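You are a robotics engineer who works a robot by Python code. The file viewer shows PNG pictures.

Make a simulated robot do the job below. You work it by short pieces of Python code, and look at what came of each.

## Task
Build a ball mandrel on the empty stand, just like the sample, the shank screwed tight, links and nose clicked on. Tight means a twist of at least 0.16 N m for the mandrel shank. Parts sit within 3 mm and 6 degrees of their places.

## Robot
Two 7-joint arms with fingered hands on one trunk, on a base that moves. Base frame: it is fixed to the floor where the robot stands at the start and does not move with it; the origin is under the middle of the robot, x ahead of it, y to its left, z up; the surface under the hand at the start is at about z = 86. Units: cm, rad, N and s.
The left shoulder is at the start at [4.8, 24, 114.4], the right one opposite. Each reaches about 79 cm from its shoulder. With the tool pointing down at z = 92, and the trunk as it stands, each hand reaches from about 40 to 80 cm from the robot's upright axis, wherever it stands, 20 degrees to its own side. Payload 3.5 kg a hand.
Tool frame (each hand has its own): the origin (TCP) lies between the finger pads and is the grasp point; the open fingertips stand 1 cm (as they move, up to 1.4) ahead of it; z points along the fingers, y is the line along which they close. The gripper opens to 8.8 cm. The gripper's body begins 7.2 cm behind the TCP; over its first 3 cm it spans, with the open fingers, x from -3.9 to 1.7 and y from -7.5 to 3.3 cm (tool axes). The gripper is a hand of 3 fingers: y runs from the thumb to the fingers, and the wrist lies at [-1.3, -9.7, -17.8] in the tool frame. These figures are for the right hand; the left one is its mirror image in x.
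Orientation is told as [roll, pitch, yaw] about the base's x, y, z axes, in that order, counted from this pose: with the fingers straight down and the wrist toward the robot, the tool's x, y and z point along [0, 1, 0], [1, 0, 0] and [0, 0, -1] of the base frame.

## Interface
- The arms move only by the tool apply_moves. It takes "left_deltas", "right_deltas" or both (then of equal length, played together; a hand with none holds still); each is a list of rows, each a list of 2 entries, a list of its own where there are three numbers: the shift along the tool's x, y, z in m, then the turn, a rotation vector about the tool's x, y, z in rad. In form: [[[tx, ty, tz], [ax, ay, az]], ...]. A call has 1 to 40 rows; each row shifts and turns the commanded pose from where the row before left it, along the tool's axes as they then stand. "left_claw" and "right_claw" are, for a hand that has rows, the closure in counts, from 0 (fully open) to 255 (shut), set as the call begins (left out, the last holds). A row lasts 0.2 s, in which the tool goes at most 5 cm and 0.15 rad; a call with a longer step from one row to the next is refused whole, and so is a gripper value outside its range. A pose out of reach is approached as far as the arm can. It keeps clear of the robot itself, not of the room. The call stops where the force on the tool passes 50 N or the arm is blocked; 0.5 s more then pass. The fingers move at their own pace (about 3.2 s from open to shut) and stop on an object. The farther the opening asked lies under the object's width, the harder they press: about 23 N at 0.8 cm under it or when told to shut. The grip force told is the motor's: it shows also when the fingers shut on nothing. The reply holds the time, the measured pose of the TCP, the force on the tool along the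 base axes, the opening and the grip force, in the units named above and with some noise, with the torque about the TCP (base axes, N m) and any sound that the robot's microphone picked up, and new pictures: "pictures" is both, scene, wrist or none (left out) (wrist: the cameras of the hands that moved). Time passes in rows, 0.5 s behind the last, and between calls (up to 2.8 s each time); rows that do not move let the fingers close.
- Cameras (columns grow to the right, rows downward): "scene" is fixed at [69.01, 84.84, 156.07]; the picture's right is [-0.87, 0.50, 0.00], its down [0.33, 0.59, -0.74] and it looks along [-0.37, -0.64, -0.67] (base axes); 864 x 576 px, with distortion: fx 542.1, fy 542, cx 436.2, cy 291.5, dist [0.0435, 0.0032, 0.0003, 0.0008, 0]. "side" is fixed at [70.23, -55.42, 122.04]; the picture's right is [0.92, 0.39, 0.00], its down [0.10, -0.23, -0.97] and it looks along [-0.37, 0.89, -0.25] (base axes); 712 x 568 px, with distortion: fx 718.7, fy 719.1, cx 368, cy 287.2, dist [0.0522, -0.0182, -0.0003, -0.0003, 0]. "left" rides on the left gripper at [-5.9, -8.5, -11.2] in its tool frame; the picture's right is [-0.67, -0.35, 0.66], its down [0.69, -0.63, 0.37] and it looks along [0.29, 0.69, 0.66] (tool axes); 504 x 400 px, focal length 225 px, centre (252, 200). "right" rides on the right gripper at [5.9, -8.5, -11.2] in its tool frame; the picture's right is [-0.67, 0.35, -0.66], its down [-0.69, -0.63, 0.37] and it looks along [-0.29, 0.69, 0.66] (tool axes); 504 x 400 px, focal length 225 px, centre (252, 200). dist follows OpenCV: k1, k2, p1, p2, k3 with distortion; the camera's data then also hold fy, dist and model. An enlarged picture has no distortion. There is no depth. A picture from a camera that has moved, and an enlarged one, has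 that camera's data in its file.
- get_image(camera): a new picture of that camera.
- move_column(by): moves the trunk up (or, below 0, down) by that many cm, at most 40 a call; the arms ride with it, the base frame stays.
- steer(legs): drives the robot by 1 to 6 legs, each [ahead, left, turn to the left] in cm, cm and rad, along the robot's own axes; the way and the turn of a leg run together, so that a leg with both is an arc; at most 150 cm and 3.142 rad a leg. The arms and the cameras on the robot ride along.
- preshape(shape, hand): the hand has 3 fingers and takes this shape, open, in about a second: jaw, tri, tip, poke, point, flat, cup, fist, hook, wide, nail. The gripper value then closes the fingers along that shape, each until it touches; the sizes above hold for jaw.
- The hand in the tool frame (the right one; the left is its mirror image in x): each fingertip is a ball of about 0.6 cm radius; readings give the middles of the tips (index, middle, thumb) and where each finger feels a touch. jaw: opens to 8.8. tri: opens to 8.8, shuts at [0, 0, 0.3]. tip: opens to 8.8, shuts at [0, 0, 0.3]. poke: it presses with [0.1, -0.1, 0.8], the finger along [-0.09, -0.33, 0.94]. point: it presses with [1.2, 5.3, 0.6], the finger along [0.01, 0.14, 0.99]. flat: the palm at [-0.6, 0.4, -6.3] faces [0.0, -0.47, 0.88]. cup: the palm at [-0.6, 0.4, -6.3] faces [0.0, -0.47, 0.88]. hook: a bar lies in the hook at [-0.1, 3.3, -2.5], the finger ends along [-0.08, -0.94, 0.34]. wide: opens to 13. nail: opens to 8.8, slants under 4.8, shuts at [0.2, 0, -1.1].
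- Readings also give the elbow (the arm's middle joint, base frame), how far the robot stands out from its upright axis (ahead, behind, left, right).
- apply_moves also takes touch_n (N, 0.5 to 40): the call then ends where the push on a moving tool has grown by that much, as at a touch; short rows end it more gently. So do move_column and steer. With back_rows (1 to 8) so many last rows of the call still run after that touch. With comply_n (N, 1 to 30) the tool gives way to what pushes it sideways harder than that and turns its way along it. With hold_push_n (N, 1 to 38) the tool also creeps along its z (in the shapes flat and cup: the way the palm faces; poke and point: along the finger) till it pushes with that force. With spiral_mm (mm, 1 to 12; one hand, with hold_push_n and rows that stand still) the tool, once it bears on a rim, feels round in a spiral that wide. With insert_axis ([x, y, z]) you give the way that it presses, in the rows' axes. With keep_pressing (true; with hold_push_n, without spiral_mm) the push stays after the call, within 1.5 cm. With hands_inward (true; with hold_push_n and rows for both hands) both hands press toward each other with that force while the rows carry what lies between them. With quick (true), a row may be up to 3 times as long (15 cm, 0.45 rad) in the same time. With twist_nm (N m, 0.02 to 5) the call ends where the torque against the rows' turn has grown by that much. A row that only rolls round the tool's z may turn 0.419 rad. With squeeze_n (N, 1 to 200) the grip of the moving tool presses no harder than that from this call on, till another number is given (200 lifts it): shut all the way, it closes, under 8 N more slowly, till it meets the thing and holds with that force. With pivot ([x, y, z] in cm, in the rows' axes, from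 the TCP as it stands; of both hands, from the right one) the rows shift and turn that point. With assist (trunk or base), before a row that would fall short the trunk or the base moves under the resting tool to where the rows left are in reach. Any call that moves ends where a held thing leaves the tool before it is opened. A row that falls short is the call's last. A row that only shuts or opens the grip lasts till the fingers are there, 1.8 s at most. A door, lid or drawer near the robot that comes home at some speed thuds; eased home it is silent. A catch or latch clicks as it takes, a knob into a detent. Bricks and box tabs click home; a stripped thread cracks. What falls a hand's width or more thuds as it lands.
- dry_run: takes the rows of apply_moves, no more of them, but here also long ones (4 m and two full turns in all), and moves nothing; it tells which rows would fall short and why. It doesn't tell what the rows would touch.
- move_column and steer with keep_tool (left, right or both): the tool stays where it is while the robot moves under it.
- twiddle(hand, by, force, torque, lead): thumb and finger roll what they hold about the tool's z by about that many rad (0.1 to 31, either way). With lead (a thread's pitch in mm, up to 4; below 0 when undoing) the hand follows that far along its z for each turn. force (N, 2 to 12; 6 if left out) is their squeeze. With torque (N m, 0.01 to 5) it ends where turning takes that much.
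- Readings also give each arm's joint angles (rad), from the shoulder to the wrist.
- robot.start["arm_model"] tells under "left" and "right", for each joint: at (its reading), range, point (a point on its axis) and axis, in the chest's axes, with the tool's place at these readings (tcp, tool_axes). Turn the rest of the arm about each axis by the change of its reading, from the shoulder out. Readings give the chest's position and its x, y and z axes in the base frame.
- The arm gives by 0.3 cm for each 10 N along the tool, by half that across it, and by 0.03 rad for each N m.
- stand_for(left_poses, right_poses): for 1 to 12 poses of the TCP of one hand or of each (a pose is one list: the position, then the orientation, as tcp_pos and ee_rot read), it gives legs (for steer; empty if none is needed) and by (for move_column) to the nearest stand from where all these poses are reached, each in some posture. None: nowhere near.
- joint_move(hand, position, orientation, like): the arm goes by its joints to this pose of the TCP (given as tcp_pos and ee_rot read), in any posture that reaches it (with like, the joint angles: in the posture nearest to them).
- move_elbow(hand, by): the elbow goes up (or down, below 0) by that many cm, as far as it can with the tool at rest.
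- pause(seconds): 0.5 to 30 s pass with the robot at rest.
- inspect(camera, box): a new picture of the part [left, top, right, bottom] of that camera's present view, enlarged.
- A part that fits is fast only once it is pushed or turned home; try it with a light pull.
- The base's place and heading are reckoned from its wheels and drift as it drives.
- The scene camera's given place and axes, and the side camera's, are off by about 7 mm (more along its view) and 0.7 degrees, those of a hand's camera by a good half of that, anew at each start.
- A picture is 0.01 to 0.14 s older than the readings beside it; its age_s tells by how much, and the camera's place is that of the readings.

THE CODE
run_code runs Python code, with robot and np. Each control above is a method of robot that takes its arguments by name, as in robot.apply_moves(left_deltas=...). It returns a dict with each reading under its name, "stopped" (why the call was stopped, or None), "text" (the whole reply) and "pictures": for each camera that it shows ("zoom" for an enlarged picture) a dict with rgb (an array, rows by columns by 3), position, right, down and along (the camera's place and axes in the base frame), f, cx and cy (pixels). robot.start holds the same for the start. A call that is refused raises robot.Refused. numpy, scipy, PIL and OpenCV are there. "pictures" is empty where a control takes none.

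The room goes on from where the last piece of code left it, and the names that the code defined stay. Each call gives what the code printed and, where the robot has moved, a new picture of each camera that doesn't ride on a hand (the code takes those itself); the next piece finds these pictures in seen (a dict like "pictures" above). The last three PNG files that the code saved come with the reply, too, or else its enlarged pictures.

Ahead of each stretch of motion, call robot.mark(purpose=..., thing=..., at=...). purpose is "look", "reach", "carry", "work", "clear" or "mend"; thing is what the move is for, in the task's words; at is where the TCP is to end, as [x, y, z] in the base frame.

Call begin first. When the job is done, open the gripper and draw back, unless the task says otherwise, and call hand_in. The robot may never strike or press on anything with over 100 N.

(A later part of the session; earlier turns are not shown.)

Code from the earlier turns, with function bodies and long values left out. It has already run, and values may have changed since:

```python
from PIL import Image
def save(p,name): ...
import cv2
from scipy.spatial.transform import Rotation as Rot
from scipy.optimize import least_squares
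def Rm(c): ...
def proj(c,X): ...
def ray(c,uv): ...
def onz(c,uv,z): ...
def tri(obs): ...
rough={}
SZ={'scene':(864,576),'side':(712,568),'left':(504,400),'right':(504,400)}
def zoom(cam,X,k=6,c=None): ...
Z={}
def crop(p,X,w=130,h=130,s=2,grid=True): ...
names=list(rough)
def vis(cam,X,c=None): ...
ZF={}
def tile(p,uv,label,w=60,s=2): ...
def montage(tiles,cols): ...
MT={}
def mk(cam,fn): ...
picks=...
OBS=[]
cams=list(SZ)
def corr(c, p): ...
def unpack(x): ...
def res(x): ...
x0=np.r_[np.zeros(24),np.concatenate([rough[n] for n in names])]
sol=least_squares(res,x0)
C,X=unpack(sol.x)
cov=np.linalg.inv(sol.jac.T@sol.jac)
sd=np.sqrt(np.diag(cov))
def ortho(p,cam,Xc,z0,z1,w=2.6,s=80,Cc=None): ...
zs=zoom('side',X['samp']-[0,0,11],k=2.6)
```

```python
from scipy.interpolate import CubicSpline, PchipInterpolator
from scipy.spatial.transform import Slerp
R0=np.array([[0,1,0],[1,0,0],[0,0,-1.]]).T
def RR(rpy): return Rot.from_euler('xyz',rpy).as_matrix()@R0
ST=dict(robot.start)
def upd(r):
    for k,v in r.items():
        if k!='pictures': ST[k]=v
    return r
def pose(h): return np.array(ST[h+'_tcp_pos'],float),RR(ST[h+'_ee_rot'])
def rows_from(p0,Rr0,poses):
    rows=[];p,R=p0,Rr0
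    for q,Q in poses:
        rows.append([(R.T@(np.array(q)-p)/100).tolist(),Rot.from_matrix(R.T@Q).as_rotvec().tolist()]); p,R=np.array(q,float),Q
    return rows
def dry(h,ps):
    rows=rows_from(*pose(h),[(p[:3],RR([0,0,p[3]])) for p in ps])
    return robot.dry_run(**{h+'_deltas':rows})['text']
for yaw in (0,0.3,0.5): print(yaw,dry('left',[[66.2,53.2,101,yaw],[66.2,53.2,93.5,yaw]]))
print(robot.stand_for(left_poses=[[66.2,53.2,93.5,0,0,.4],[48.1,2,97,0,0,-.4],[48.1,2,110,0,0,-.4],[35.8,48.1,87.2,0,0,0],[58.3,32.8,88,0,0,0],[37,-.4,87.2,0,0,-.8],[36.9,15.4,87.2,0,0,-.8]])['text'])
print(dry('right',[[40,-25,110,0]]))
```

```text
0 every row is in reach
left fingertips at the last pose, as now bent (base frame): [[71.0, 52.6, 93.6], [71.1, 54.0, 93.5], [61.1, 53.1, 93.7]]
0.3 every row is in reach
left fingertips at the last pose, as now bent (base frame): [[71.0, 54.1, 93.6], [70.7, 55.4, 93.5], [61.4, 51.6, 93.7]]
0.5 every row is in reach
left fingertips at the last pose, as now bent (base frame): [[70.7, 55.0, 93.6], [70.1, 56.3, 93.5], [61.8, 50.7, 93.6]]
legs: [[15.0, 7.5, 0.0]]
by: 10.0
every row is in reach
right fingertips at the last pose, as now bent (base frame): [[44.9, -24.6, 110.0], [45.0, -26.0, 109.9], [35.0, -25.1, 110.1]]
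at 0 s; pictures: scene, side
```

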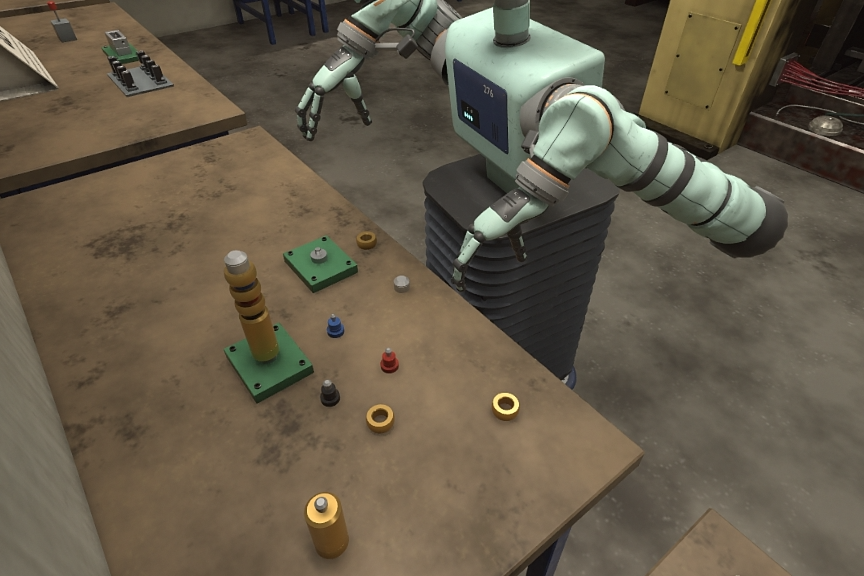

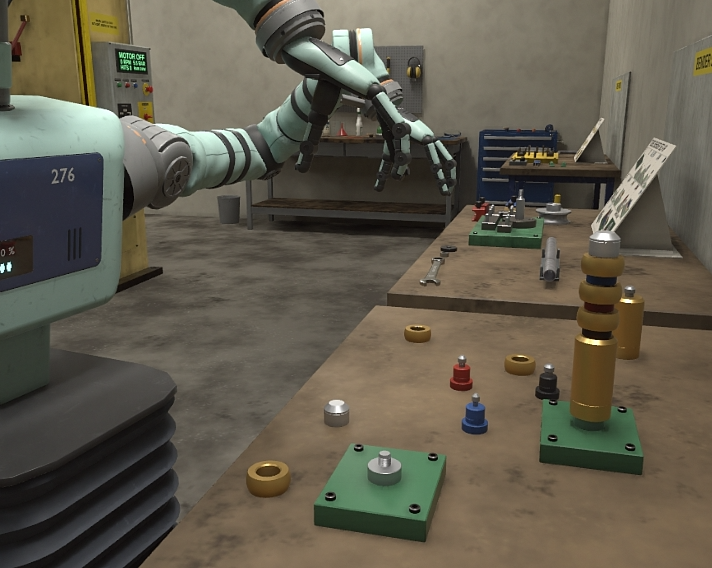

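```python
def dry2(L,Rr):
    n=max(len(L),len(Rr)); L=L+[L[-1]]*(n-len(L)); Rr=Rr+[Rr[-1]]*(n-len(Rr))
    k={}
    for h,ps in (('left',L),('right',Rr)): k[h+'_deltas']=rows_from(*pose(h),[(p[:3],RR([0,0,p[3]])) for p in ps])
    t=robot.dry_run(**k)['text']; return ' | '.join(l for l in t.split('\n') if 'fingertips at' not in l)
park=[[40,-24,108,0.3]]
base=[[66.2,53.2,100,.3],[66.2,53.2,93.5,.3],[66.2,53.2,101,.3],[48,30,102,0]]
for yaw in (0.6,0.3,0,-.4,-.8,-1.2,-1.6,-2.0,-2.4):
    print(yaw,dry2(base+[[48.1,2,101,-.4],[48.1,2,97,-.4],[48.1,2,97,yaw],[48.1,2,112,yaw]],park))
for n in ['black','red','blue','ballA','ballB','ballC','nose']:
    for yaw in (0,-.5,-1.0):
        x,y,_=X[n]; print(n,yaw,dry2(base+[[48.1,2,101,-.4],[x,y,100,yaw],[x,y,87.3,yaw]],park))
```

```text
0.6 every row is in reach
0.3 every row is in reach
0 every row is in reach
-0.4 every row is in reach
-0.8 every row is in reach
-1.2 every row is in reach
-1.6 every row is in reach
-2.0 every row is in reach
-2.4 left hand would fall short: row 8 (row 8: joint 5 at its end (1 is at the shoulder); short by 3.2 cm and 0.017 rad; another posture of the arm reaches the last pose; with assist the robot looks for a place from which the rows are in reach)
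black 0 every row is in reach
black -0.5 every row is in reach
black -1.0 every row is in reach
red 0 every row is in reach
red -0.5 every row is in reach
red -1.0 every row is in reach
blue 0 every row is in reach
blue -0.5 every row is in reach
blue -1.0 every row is in reach
ballA 0 every row is in reach
ballA -0.5 every row is in reach
ballA -1.0 every row is in reach
ballB 0 every row is in reach
ballB -0.5 every row is in reach
ballB -1.0 every row is in reach
ballC 0 every row is in reach
ballC -0.5 every row is in reach
ballC -1.0 every row is in reach
nose 0 left hand would fall short: row 6, 7 (row 6: joint 4, 6 at its end (1 is at the shoulder); short by 2.4 cm and 0.052 rad; another posture of the arm reaches the last pose; with assist the robot looks for a place from which the rows are in reach)
nose -0.5 left hand would fall short: row 6, 7 (row 6: joint 4, 6 at its end (1 is at the shoulder); short by 1.2 cm and 0.0 rad; another posture of the arm reaches the last pose; with assist the robot looks for a place from which the rows are in reach)
nose -1.0 every row is in reach
at 0 s; pictures: scene, side
```

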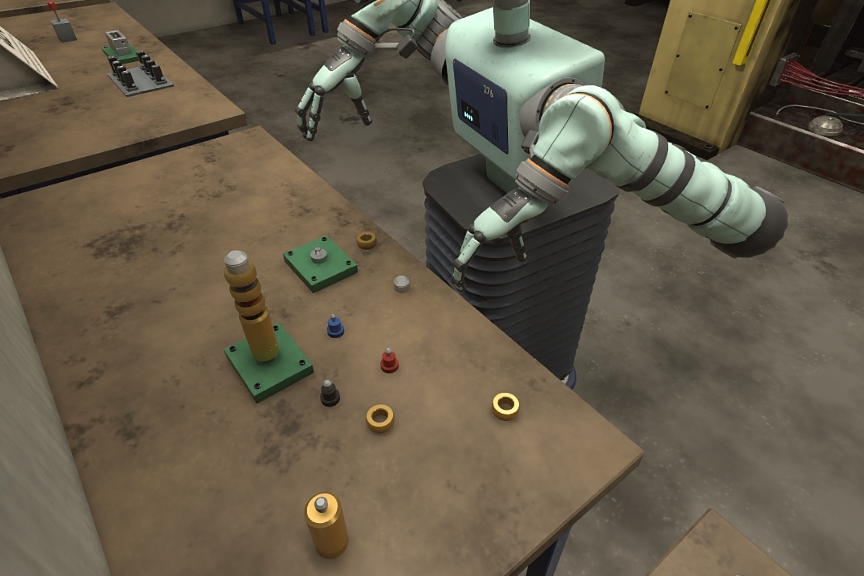

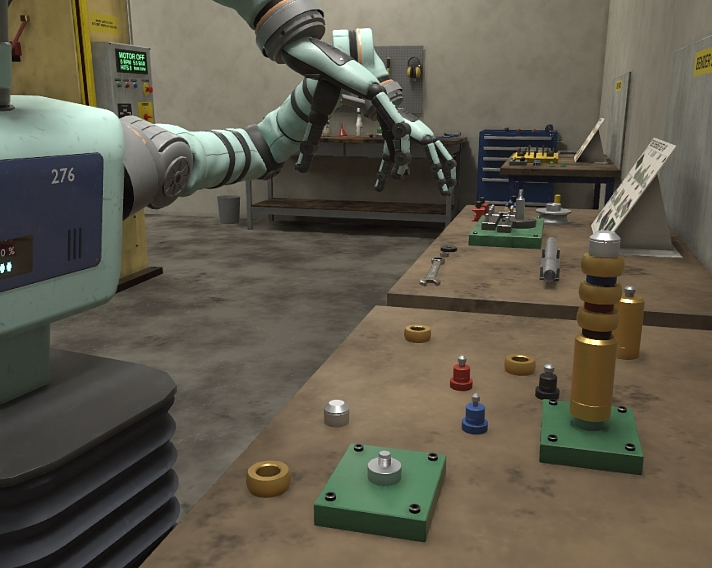

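```python
def tips(h):
    p,R=pose(h); return p+np.array(ST[h+'_fingertips'])@R.T
def circ(a,c,Xc,r,col=(255,0,255),off=(0,0),s=1,R=None,n=48):
    t=np.linspace(0,2*np.pi,n,endpoint=False); Pt=np.c_[r*np.cos(t),r*np.sin(t),0*t]
    if R is not None: Pt=Pt@R.T
    for u,v in proj(c,Pt+Xc): cv2.circle(a,(int(round((u-off[0]+.5)*s*16-8)),int(round((v-off[1]+.5)*s*16-8))),14,col,-1,cv2.LINE_AA,4)
def ball(a,c,Xc,r,**k):
    d=Xc-c['position']; d/=np.linalg.norm(d); e=np.cross(d,[0,0,1.]); e/=np.linalg.norm(e); circ(a,c,Xc,r,R=np.c_[e,np.cross(d,e),d],n=20,**k)
ts=[]
for h in ('left','right'):
  for cam in ('scene','side',h):
    T=tips(h)
    for Xc in (T[:2].mean(0),T[2]):
        p=zoom(cam,Xc); c=corr(p,C[cam]); a=p['rgb'].copy()
        for t in T: ball(a,c,t,.6)
        ts.append(tile({'rgb':a},proj(c,Xc)[0],h+' '+cam,w=100,s=1)[0])
save(montage(ts,6),'a.png')
```

```text
at 0 s; pictures: a.png
```

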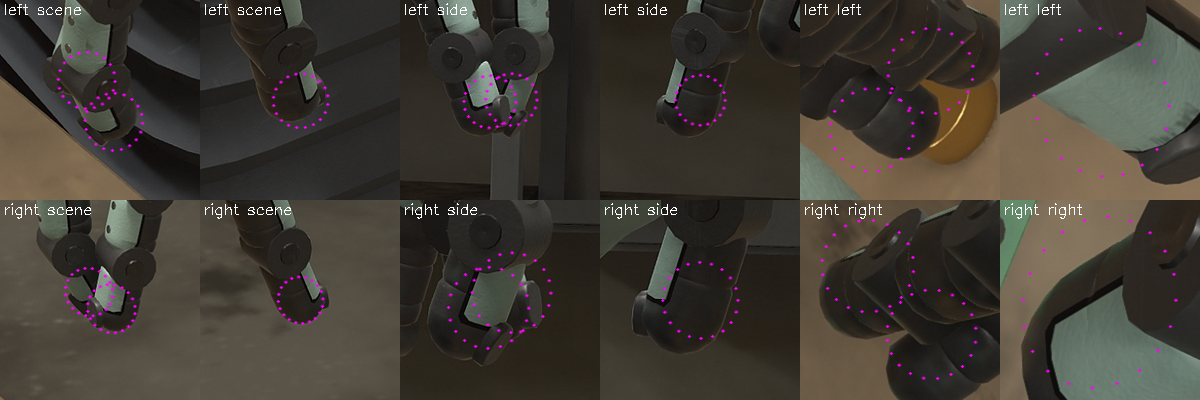

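```python
TP={}
def tipmont(h,camlist,fn,w=150,s=1,Cc=None):
    ts=[]
    for cam in camlist:
        T=tips(h)
        for j,Xc in enumerate((T[:2].mean(0),T[2])):
            cur=robot.get_image(camera=cam)['pictures'][cam]
            p=zoom(cam,Xc,c=cur); c=corr(p,(Cc or {}).get(cam,np.zeros(6))); a=(255*(p['rgb']/255.)**.6).astype(np.uint8)
            ww,ss=(150,1) if cam==h else (75,2)
            t,o=tile({'rgb':a},proj(c,Xc)[0],h+' '+cam,w=ww,s=ss)
            for tt in T: ball(t,c,tt,.6,off=o,s=ss)
            i=len(ts); ts.append(t)
            TP[h,cam,j]=({k:v for k,v in p.items() if k!='rgb'},np.array(o),ss,np.array([i%2*300,i//2*300]),T.copy())
    save(montage(ts,2),fn)
tipmont('left',['scene','side','left'],'a.png');tipmont('right',['scene','side','right'],'b.png')
```

```text
at 0 s; pictures: a.png, b.png
```

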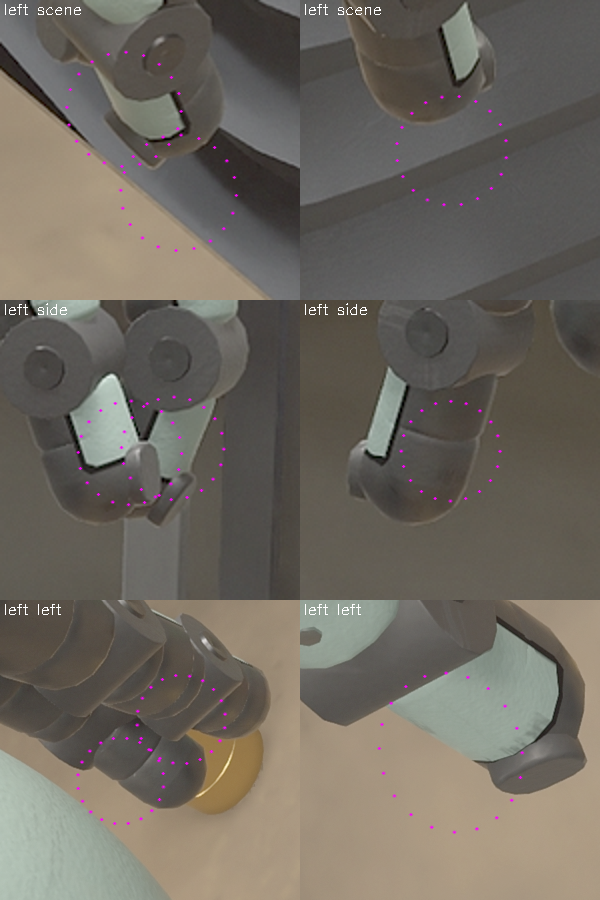

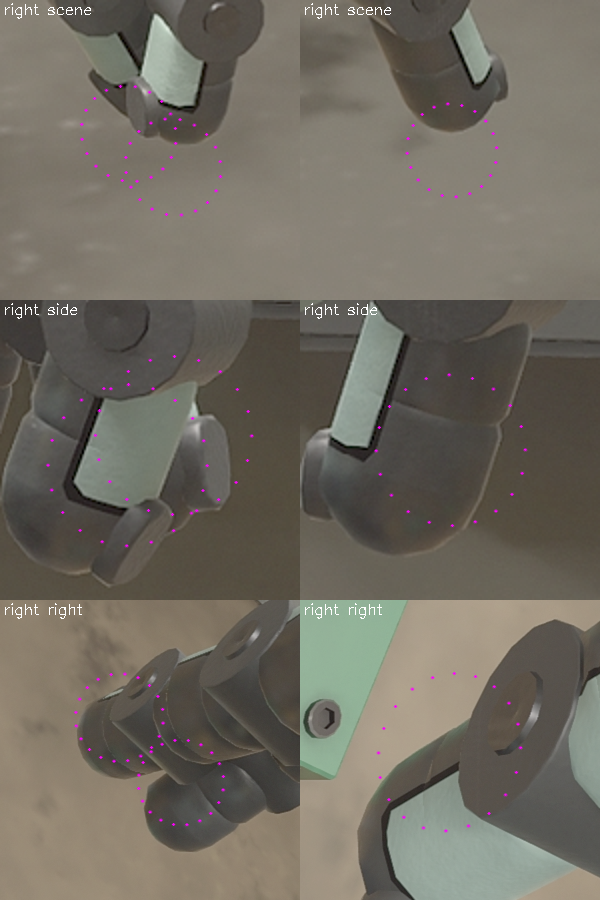

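```python
FOBS=[]
def addtips(h,lst,sig=3):
    for cam,k,uv in lst:
        c,o,ss,mo,T=TP[h,cam,1 if k==2 else 0]
        z=(np.array(uv)-mo+.5)/ss-.5+o
        FOBS.append((cam,T[k].copy(),c,z,sig*(2.5 if cam==h and k==2 else 1.3 if cam==h else 1),h)); print(h,cam,k,z-proj(c,T[k])[0])
addtips('left',[('scene',1,(166,102)),('scene',2,(417,69)),('side',0,(96,472)),('side',2,(413,476)),('left',0,(226,696)),('left',1,(162,766)),('left',2,(512,690))])
addtips('right',[('scene',0,(184,96)),('scene',2,(442,85)),('side',1,(78,496)),('side',2,(400,480)),('right',0,(122,735)),('right',1,(187,809)),('right',2,(431,840))])
def res2(x):
    C,X=unpack(x); r=list(res(x))
    for cam,T,c,uv,sg,h in FOBS: r+=list((proj(corr(c,C[cam]),T)[0]-uv)/sg)
    return np.array(r)
sol=least_squares(res2,sol.x); C,X=unpack(sol.x)
cov=np.linalg.inv(sol.jac.T@sol.jac); sd=np.sqrt(np.diag(cov))
print(sol.cost,np.abs(sol.fun[:2*len(OBS)]).max(),sol.fun[-2*len(FOBS):])
for c in cams: print(c,C[c][:3],np.degrees(C[c][3:]))
for i,n in enumerate(names): print(n,X[n],sd[24+3*i:27+3*i])
for a,b in (('b1','b2'),('b2','b3')): print(a,b,np.linalg.norm(X[a]-X[b]))
```

```text
left scene 1 [ -6.126 -45.154]
left scene 2 [-17.137 -40.643]
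left side 0 [-16.776   9.794]
left side 2 [-18.615  12.665]
left left 0 [ 45.164 -22.963]
left left 1 [ 41.601 -14.348]
left left 2 [ 62.208 -60.079]
right scene 0 [  5.483 -35.364]
right scene 2 [ -4.858 -32.58 ]
right side 1 [-24.591  15.522]
right side 2 [-25.177  15.046]
right right 0 [ 3.021 17.866]
right right 1 [ 6.549 27.   ]
right right 2 [-18.726  90.071]
36.499715456466205 1.9818568268263685 [-0.557 -0.198  1.234 -0.204 -0.031  0.431  0.167 -1.178  0.368  1.872  1.393 -0.818 -1.625 -0.225 -0.643  0.356  1.501 -0.028  0.553  0.353 -0.215 -0.671
  0.463  0.971  0.096 -0.868  0.328 -1.036]
scene [-0.088  0.362 -1.169] [-0.501  0.162 -0.091]
side [ 0.241 -0.371  0.473] [-0.048  0.137 -0.175]
left [-0.571  0.284 -0.632] [ 0.151 -0.148 -0.373]
right [-0.014 -0.325  0.707] [-0.084 -0.06  -0.149]
stud [48.265  2.363 90.662] [0.044 0.059 0.059]
nose [37.01  15.825 88.396] [0.042 0.057 0.061]
ballA [37.152 -0.076 87.78 ] [0.052 0.069 0.062]
blue [52.39  20.35  90.342] [0.041 0.045 0.055]
red [47.583 32.048 90.357] [0.038 0.041 0.055]
black [58.514 33.234 90.361] [0.049 0.048 0.056]
ballB [53.527 41.045 87.772] [0.048 0.049 0.061]
ballC [35.89  48.595 87.787] [0.046 0.055 0.062]
shank [66.383 53.78  96.431] [0.069 0.065 0.059]
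samp [ 64.691  21.857 109.511] [0.056 0.074 0.037]
b1 [45.183 -2.905 88.543] [0.049 0.067 0.062]
b2 [43.816  6.595 88.548] [0.042 0.053 0.061]
b3 [51.349  7.675 88.541] [0.045 0.055 0.062]
b4 [52.703 -1.832 88.544] [0.051 0.068 0.063]
s1 [60.206 26.103 88.544] [0.051 0.048 0.061]
s2 [67.727 27.184 88.542] [0.062 0.054 0.063]
s3 [69.093 17.681 88.541] [0.064 0.059 0.063]
s4 [61.576 16.616 88.538] [0.053 0.054 0.062]
b1 b2 9.597632268307668
b2 b3 7.609359145296841
at 0 s; pictures: none, as the robot has not moved
```

```python
def curve(W,rad=5):
    # W: waypoints [x,y,z,yaw]; rounded corners
    W=[np.array(w,float) for w in W]; pts=[W[0]]
    rads=rad if hasattr(rad,'__len__') else [rad]*len(W)
    for i in range(1,len(W)-1):
        a,b,c=W[i-1:i+2]; la,lc=np.linalg.norm((a-b)[:3]),np.linalg.norm((c-b)[:3])
        fa=min(rads[i-1]/max(la,1e-6),1 if i==1 else .5); fc=min(rads[i-1]/max(lc,1e-6),1 if i==len(W)-2 else .5)
        A,B=b+(a-b)*fa,b+(c-b)*fc
        for t in np.linspace(0,1,20): pts.append((1-t)**2*A+2*t*(1-t)*b+t*t*B)
    pts.append(W[-1]); return np.array(pts)
def sample(pts,vmax=4.5,acc=1.2,n=None,wmax=.13):
    d=np.diff(pts,axis=0); ds=np.maximum(np.linalg.norm(d[:,:3],axis=1),np.abs(d[:,3])*vmax/wmax)+1e-9
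    s=np.r_[0,np.cumsum(ds)]; L=s[-1]
    def prof(n): 
        i=np.arange(n); return np.minimum(vmax,acc*(np.minimum(i,n-1-i)+.5))
    if n is None:
        n=1
        while prof(n).sum()<L: n+=1
    v=prof(n); q=np.cumsum(v)/v.sum()*L
    return np.c_[[np.interp(q,s,pts[:,k]) for k in range(4)]].T
def plan(h,W,rad=5,n=None,**k):
    p,R=pose(h); e=np.array(ST[h+'_ee_rot'])
    Q=sample(curve([np.r_[p,e[2]]]+list(W),rad),n=n,**k); m=len(Q)
    return rows_from(p,R,[(q[:3],RR([e[0]*(1-(i+1)/m),e[1]*(1-(i+1)/m),q[3]])) for i,q in enumerate(Q)]),Q
def claw(w): return int(round(255*(1-w/8.8)))
def show(r,h='left'):
    upd(r); o='right' if h=='left' else 'left'
    print('\n'.join(l for l in r['text'].split('\n') if not l.startswith((o+'_','trunk','robot x','stands','chest axes')))); print('stopped:',r['stopped']); return r
def tcp_for(xy,yaw,off=(0.1,0.0)):
    return np.array(xy[:2])-(RR([0,0,yaw])@np.r_[off,0])[:2]
g=tcp_for(X['shank'],.3)
rl,Q=plan('left',[[*g,104,.3],[*g,98.8,.3]],rad=8)
rr,Q2=plan('right',[[39,-27,110,0.0]],n=len(rl))
print(Q,Q2)
print(robot.dry_run(left_deltas=rl,right_deltas=rr)['text'])
robot.mark(purpose='reach',thing='mandrel shank',at=[*map(float,g),94.0])
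r=show(robot.apply_moves(left_deltas=rl,right_deltas=rr,left_claw=claw(6.3),pictures='wrist'))
print(ST['right_tcp_pos'],ST['right_elbow'])
save(np.array(Image.fromarray(r['pictures']['left']['rgb']).resize((1008,800))),'a.png')
```

```text
[[ 37.13   42.748 110.375   0.002]
 [ 38.721  43.342 110.028   0.019]
 [ 41.372  44.332 109.451   0.046]
 [ 45.084  45.719 108.643   0.083]
 [ 49.061  47.204 107.777   0.124]
 [ 53.038  48.689 106.912   0.164]
 [ 57.015  50.175 106.046   0.204]
 [ 60.97   51.652 105.08    0.245]
 [ 64.347  52.913 103.3     0.279]
 [ 65.998  53.53  101.052   0.296]
 [ 66.387  53.675  99.377   0.3  ]
 [ 66.412  53.684  98.8     0.3  ]] [[ 42.591   6.766 116.336  -0.002]
 [ 42.415   5.106 116.025  -0.002]
 [ 42.12    2.338 115.505  -0.002]
 [ 41.708  -1.537 114.778  -0.001]
 [ 41.267  -5.688 113.999  -0.001]
 [ 40.825  -9.84  113.22   -0.001]
 [ 40.383 -13.992 112.441  -0.001]
 [ 39.942 -18.143 111.662  -0.001]
 [ 39.53  -22.018 110.935  -0.   ]
 [ 39.235 -24.786 110.415  -0.   ]
 [ 39.059 -26.446 110.104  -0.   ]
 [ 39.    -27.    110.      0.   ]]
every row is in reach
left fingertips at the last pose, as now bent (base frame): [[71.2, 54.5, 98.8], [70.9, 55.9, 98.7], [61.6, 52.1, 98.9]]
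right fingertips at the last pose, as now bent (base frame): [[43.9, -26.6, 110.0], [44.0, -28.0, 109.9], [34.0, -27.1, 110.1]]
clock: 4.0
left_tcp_pos: [66.4, 53.65, 99.11]
left_ee_rot: [-0.002, 0.0, 0.303]
left_contact_force: [0.5, -0.3, 0.2]
left_ft_torque: [-0.02, -0.03, 0.0]
left_grip_width: 6.09
left_finger_force: 0.0
left_shape: jaw
left_fingertips: [[-0.49, 3.71, 0.25], [0.93, 3.71, 0.36], [-0.07, -3.77, 0.26]]
left_joint angles: [1.183, 1.037, -0.426, 0.742, 1.353, -1.374, 0.503]
left_elbow: [29.12, 44.13, 111.76]
left joints allow a turn about the tool's z of: [0.349, -0.873]
right joints allow a turn about the tool's z of: [6.109, -0.349]
chest position: [1.53, 0.12, 114.88]
stopped: None
[38.94, -27.12, 110.09] [11.86, -51.41, 126.96]
at 4 s; pictures: scene, side, a.png
```

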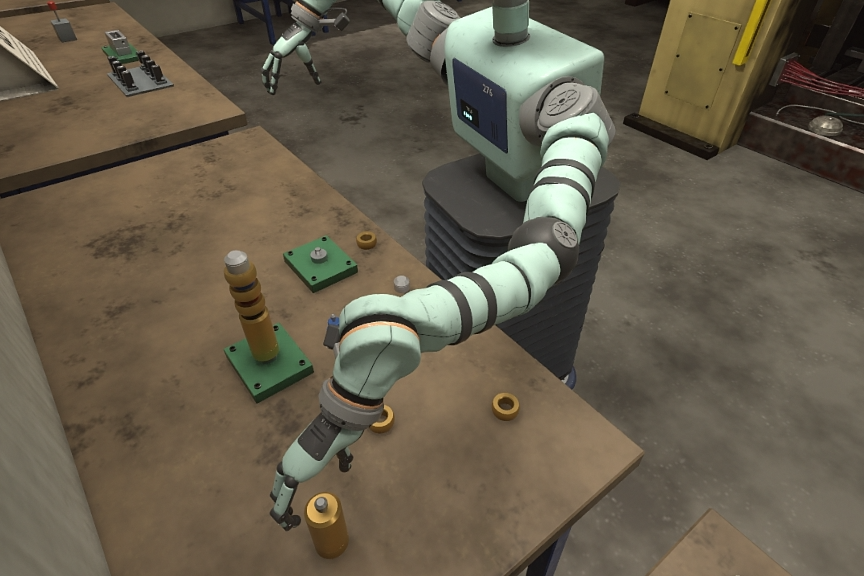

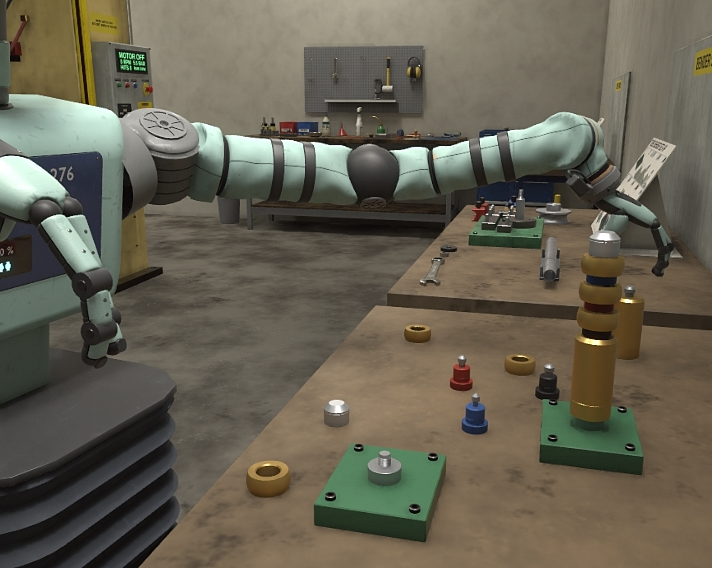

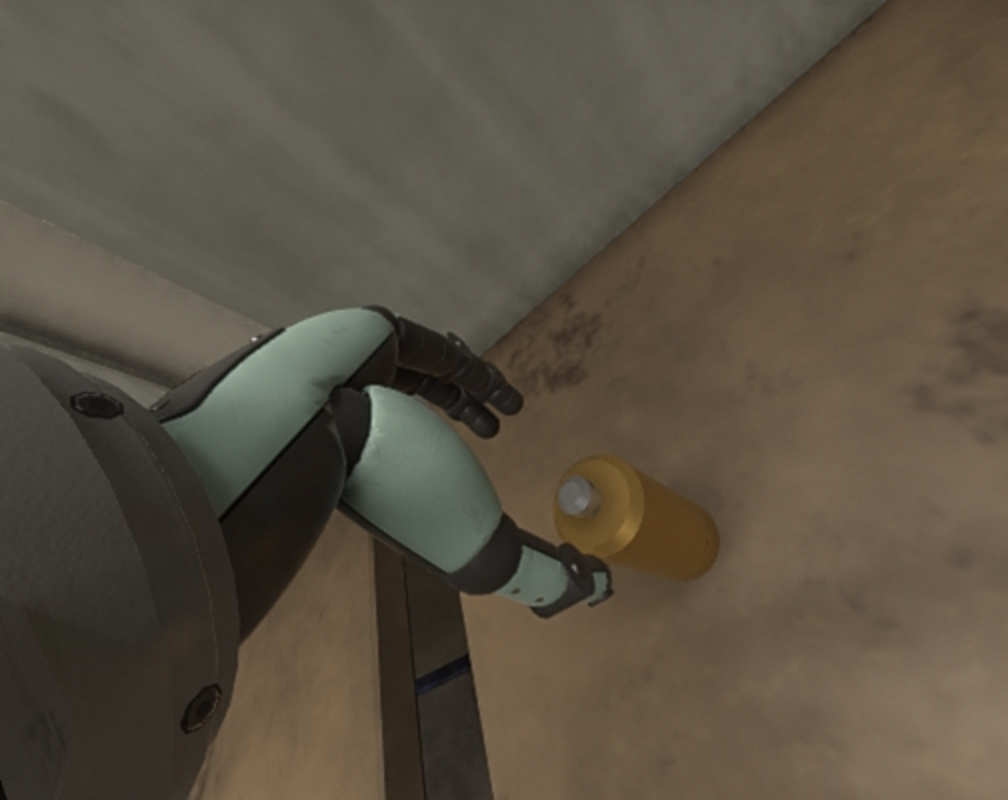

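```python
TZ=85.97
def linkprof(rh): return [(1.5,0),(1.5,.92),(1.1,1.0),(1.1,2.8),(rh,3.4),(rh,3.95),(rh-.29,4.39)]
PROF={'shank':[(2.15,0),(2.15,1.65),(2.15,8.56),(1.75,8.96),(.75,9.45),(.75,10.02),(.46,10.46)],
 'black':linkprof(.65),'red':linkprof(.55),'blue':linkprof(.45),
 'ball':[(1.95,0),(2.15,.9),(1.95,1.8),(1.27,1.8)],'nose':[(1.5,0),(1.5,1.72),(.9,2.42)],
 'stand':[(1.6,-1.3),(1.6,-.05),(.6,0),(.49,1.2)]}
def look(cam,Xc,items,k=3,w=None,s=1,fing='left',gam=.8):
    g_=robot.get_image(camera=cam); cur=g_['pictures'][cam]
    p=zoom(cam,Xc,k=k,c=corr(cur,C[cam])); c=corr(p,C[cam])
    return draw(p,c,items,s,fing,gam),p,c
def draw(p,c,items,s=1,fing='left',gam=.8):
    a=(255*(p['rgb']/255.)**gam).astype(np.uint8)
    if s!=1: a=cv2.resize(a,None,fx=s,fy=s,interpolation=cv2.INTER_CUBIC)
    for it in items:
        n,B=it[:2]; R=it[2] if len(it)>2 else np.eye(3)
        for rr_,z in PROF[n]: circ(a,c,np.array(B)+R[:,2]*z,rr_,R=R,s=s,n=28,col=(0,255,255))
    if fing:
        for t in tips(fing): ball(a,c,t,.6,s=s)
    return a
a,p,c=look('left',X['shank']-[0,0,1],[('shank',np.r_[X['shank'][:2],TZ])],s=2); save(a,'a.png')
a,p2,c2=look('scene',X['shank']+[0,0,1],[('shank',np.r_[X['shank'][:2],TZ])],k=4); save(a,'b.png')
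print(robot.get_image(camera='left').keys(), p['position'], r['pictures']['left']['position'])
```

```text
dict_keys(['stopped', 'text', 'taken', 'pictures']) [ 59.92  45.4  110.29] [ 59.92  45.4  110.29]
at 4 s; pictures: a.png, b.png
```

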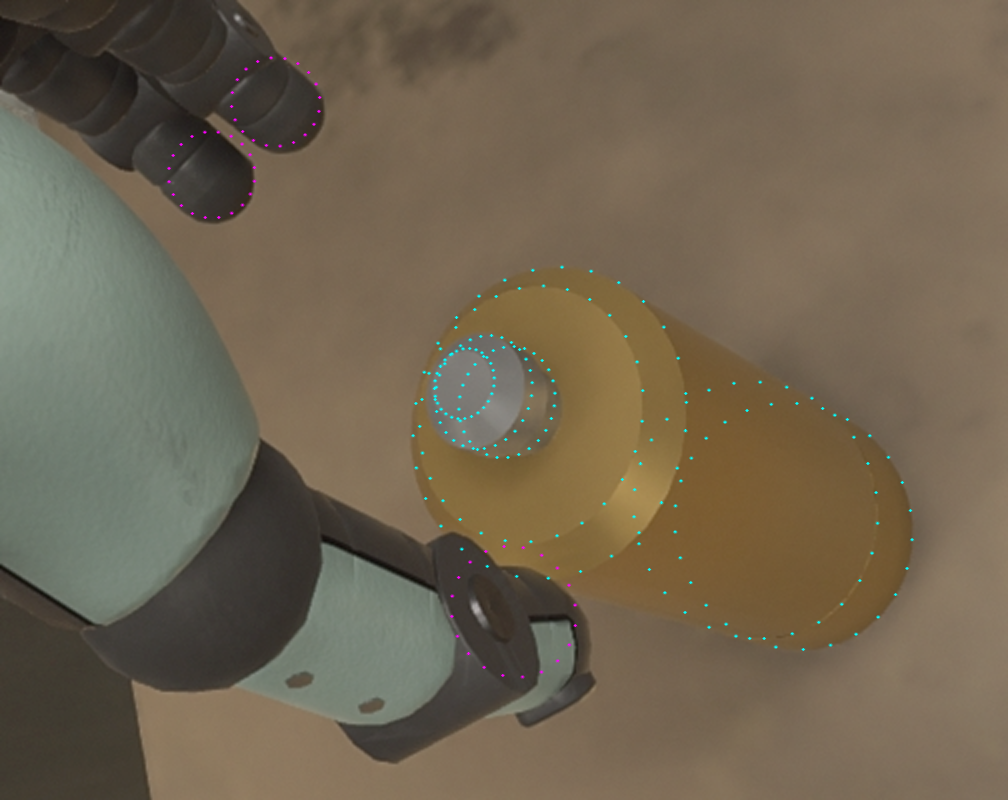

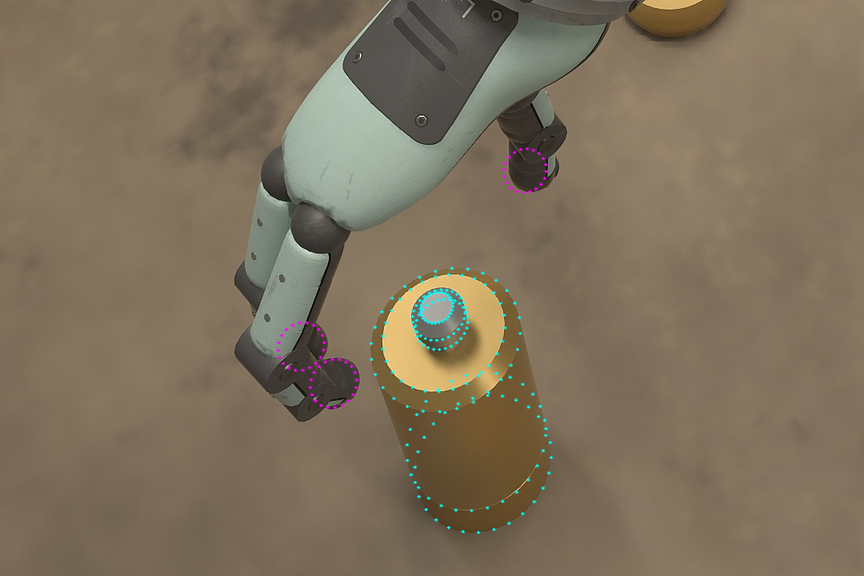

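```python
ZERO=[[0,0,0],[0,0,0]]
def mv(W,rad=5,h='left',vmax=4.5,acc=1.2,n=None,extra=0,**k):
    rows,Q=plan(h,W,rad,n=n,vmax=vmax,acc=acc)
    t=robot.dry_run(**{h+'_deltas':rows})['text']
    if not t.startswith('every row'): print(t); raise Exception('short')
    return show(robot.apply_moves(**{h+'_deltas':rows+[ZERO]*extra},**k),h)
def grip(c,n=1,h='left',**k): return show(robot.apply_moves(**{h+'_deltas':[ZERO]*n,h+'_claw':c},**k),h)
r=mv([[*g,93.7,.3]],acc=.8)
```

```text
clock: 5.5
left_tcp_pos: [66.45, 53.66, 93.58]
left_ee_rot: [-0.002, 0.0, 0.301]
left_contact_force: [0.5, 0.7, 0.0]
left_ft_torque: [-0.03, 0.02, 0.01]
left_grip_width: 6.09
left_finger_force: 0.1
left_shape: jaw
left_fingertips: [[-0.49, 3.71, 0.25], [0.93, 3.71, 0.36], [-0.07, -3.77, 0.26]]
left_joint angles: [1.1, 0.995, -0.428, 0.724, 1.307, -1.244, 0.459]
left_elbow: [29.18, 43.66, 109.25]
left joints allow a turn about the tool's z of: [0.349, -0.873]
chest position: [1.56, 0.11, 114.88]
stopped: None
at 6 s; pictures: scene, side
```

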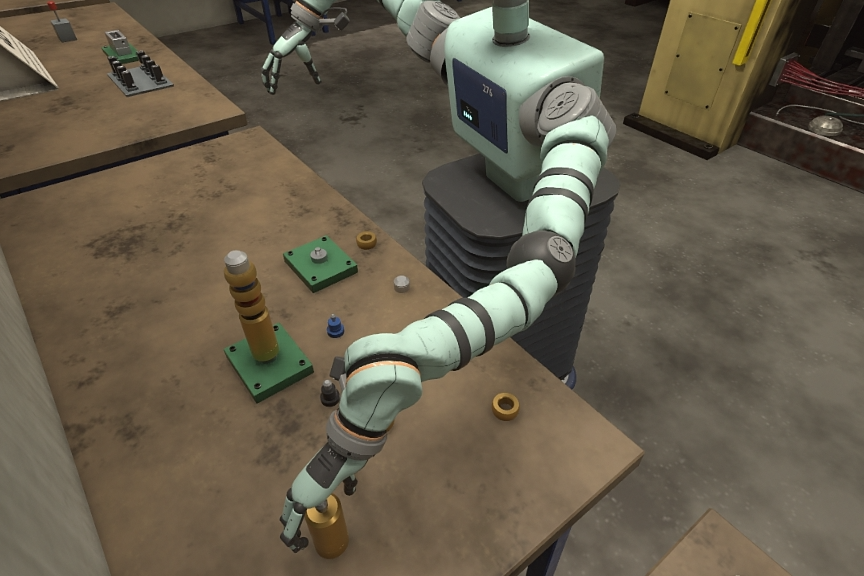

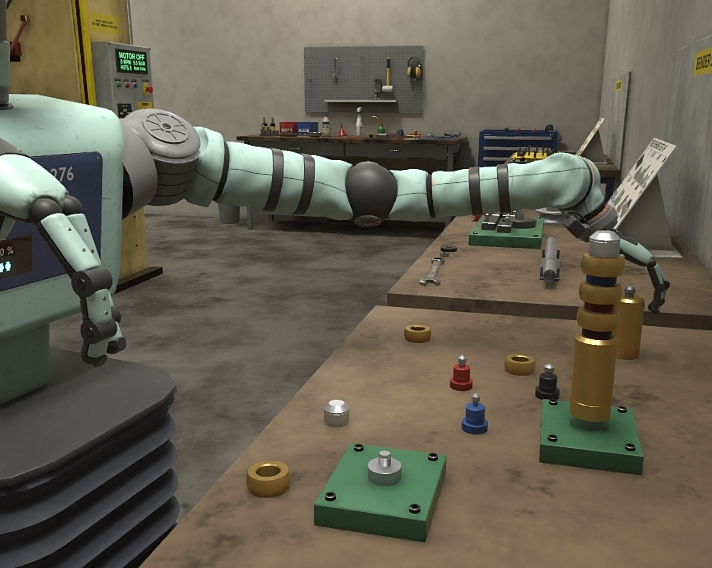

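```python
r=grip(255,squeeze_n=18)
a,p,c=look('left',X['shank']-[0,0,3],[('shank',np.r_[X['shank'][:2],TZ])],s=2,k=2.5); save(a,'a.png')
a,p2,c2=look('scene',X['shank']+[0,0,-3],[('shank',np.r_[X['shank'][:2],TZ])],k=5); save(a,'b.png')
```

```text
clock: 7.4
left_tcp_pos: [66.47, 53.66, 93.59]
left_ee_rot: [-0.002, 0.0, 0.301]
left_contact_force: [1.7, 0.4, 0.3]
left_mean force: [0.55, 0.24, 0.08]
left_ft_torque: [-0.04, -0.02, -0.05]
left_grip_width: 3.68
left_finger_force: 13.6
left_shape: jaw
left_fingertips: [[-0.56, 2.48, 0.32], [0.93, 2.51, 0.34], [-0.01, -2.39, 0.21]]
left_touch: [[-0.43, 2.3, 0.28], [0.73, 2.17, 0.32], [-0.02, -1.96, 0.13]]
left_joint angles: [1.1, 0.995, -0.428, 0.724, 1.307, -1.244, 0.459]
left_elbow: [28.89, 43.94, 109.4]
left joints allow a turn about the tool's z of: [0.349, -0.873]
chest position: [1.58, 0.1, 114.88]
stopped: None
at 7 s; pictures: scene, side, a.png, b.png
```

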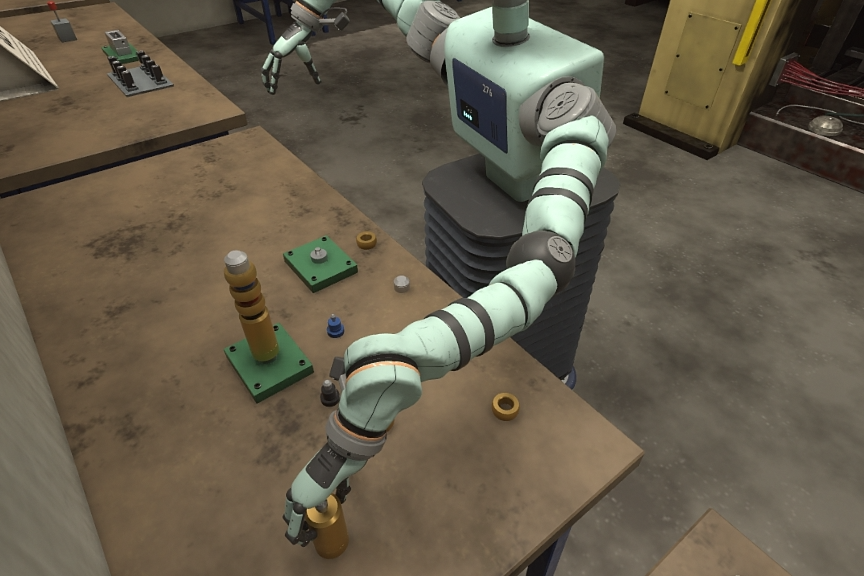

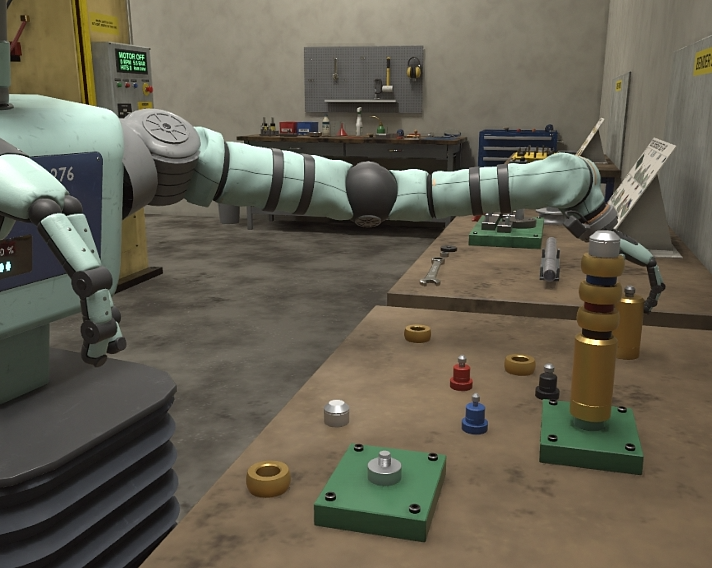

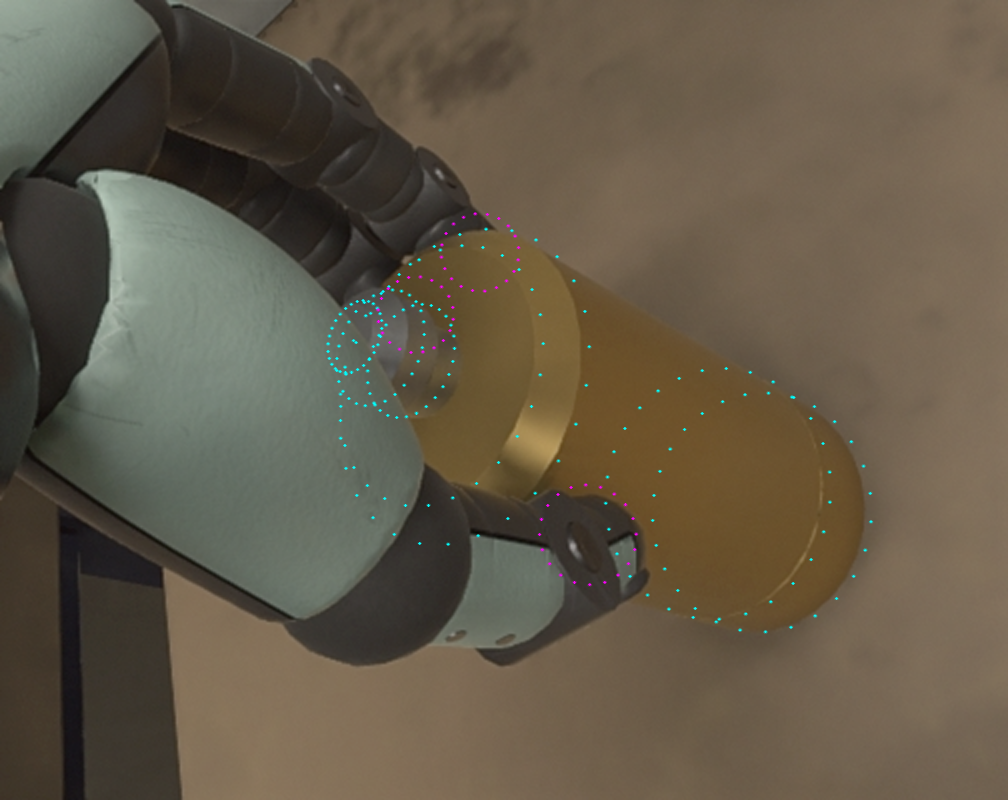

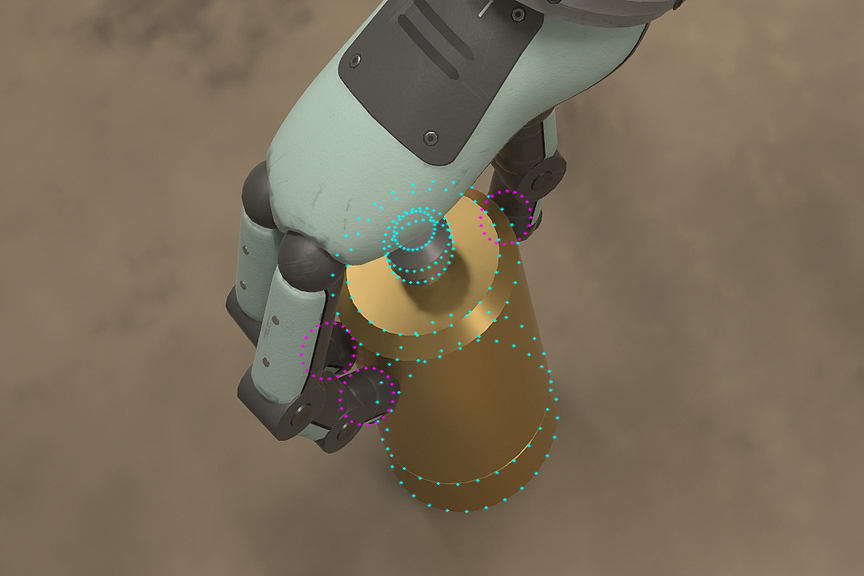

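```python
p_,R_=pose('left'); OFF=R_.T@(np.r_[X['shank'][:2],TZ]-p_); print(OFF)
ST0=X['stud'][:2].copy(); BZ=X['stud'][2]-1.2
t=tcp_for(ST0,.4,OFF[:2])
robot.mark(purpose='carry',thing='mandrel shank',at=[*map(float,t),98.0])
r=mv([[*p_[:2],102,.3],[51.5,28,103,.3],[*t,103,.4],[*t,99.0,.4]],rad=[6,12,4],vmax=4,acc=.9,extra=0)
```

```text
[ 0.155 -0.048  7.62 ]
clock: 12.6
left_tcp_pos: [48.02, 2.21, 98.83]
left_ee_rot: [0.005, 0.002, 0.398]
left_contact_force: [0.5, 0.6, -8.9]
left_ft_torque: [0.01, 0.02, 0.04]
left_grip_width: 3.3
left_finger_force: 17.9
left_shape: jaw
left_fingertips: [[-0.47, 2.38, 0.31], [0.96, 2.34, 0.23], [0.09, -2.44, 0.37]]
left_touch: [[-0.43, 2.08, 0.26], [0.79, 2.08, 0.37], [-0.07, -2.06, 0.28]]
left_joint angles: [1.695, 0.611, -1.311, 1.895, 1.854, -2.258, 2.786]
left_elbow: [37.18, 28.44, 118.12]
left joints allow a turn about the tool's z of: [2.967, -0.873]
chest position: [1.57, -0.19, 114.79]
stopped: None
at 13 s; pictures: scene, side
```

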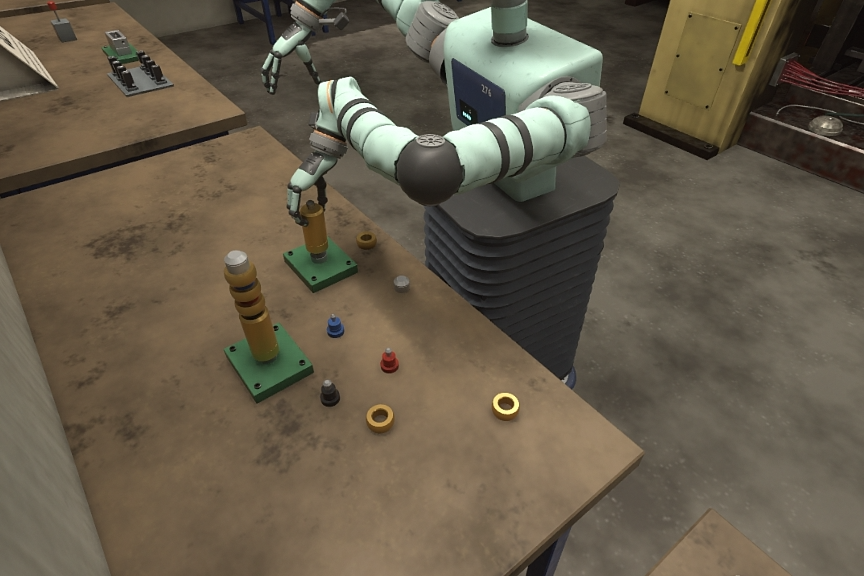

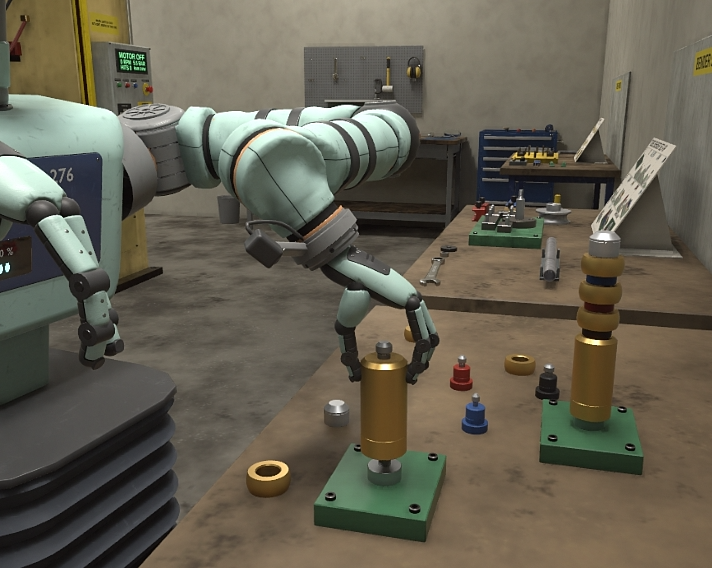

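```python
from scipy.ndimage import map_coordinates, gaussian_filter
def held(off=None):
    p,R=pose('left'); return p+R@(OFF if off is None else off), R@np.diag([1,-1,-1.])
B,RB=held(); print(B)
STAND=('stand',np.r_[ST0,BZ])
V={}
for cam,k,fn,s in (('side',3.8,'a.png',1.5),('scene',6,'b.png',1.5),('left',2.5,'c.png',2)):
    a,p,c=look(cam,B+[0,0,4.3],[('shank',B,RB),STAND],k=k,s=s); save(a,fn); V[cam]=(p,c)
```

```text
[47.887  2.364 91.211]
at 13 s; pictures: a.png, b.png, c.png
```

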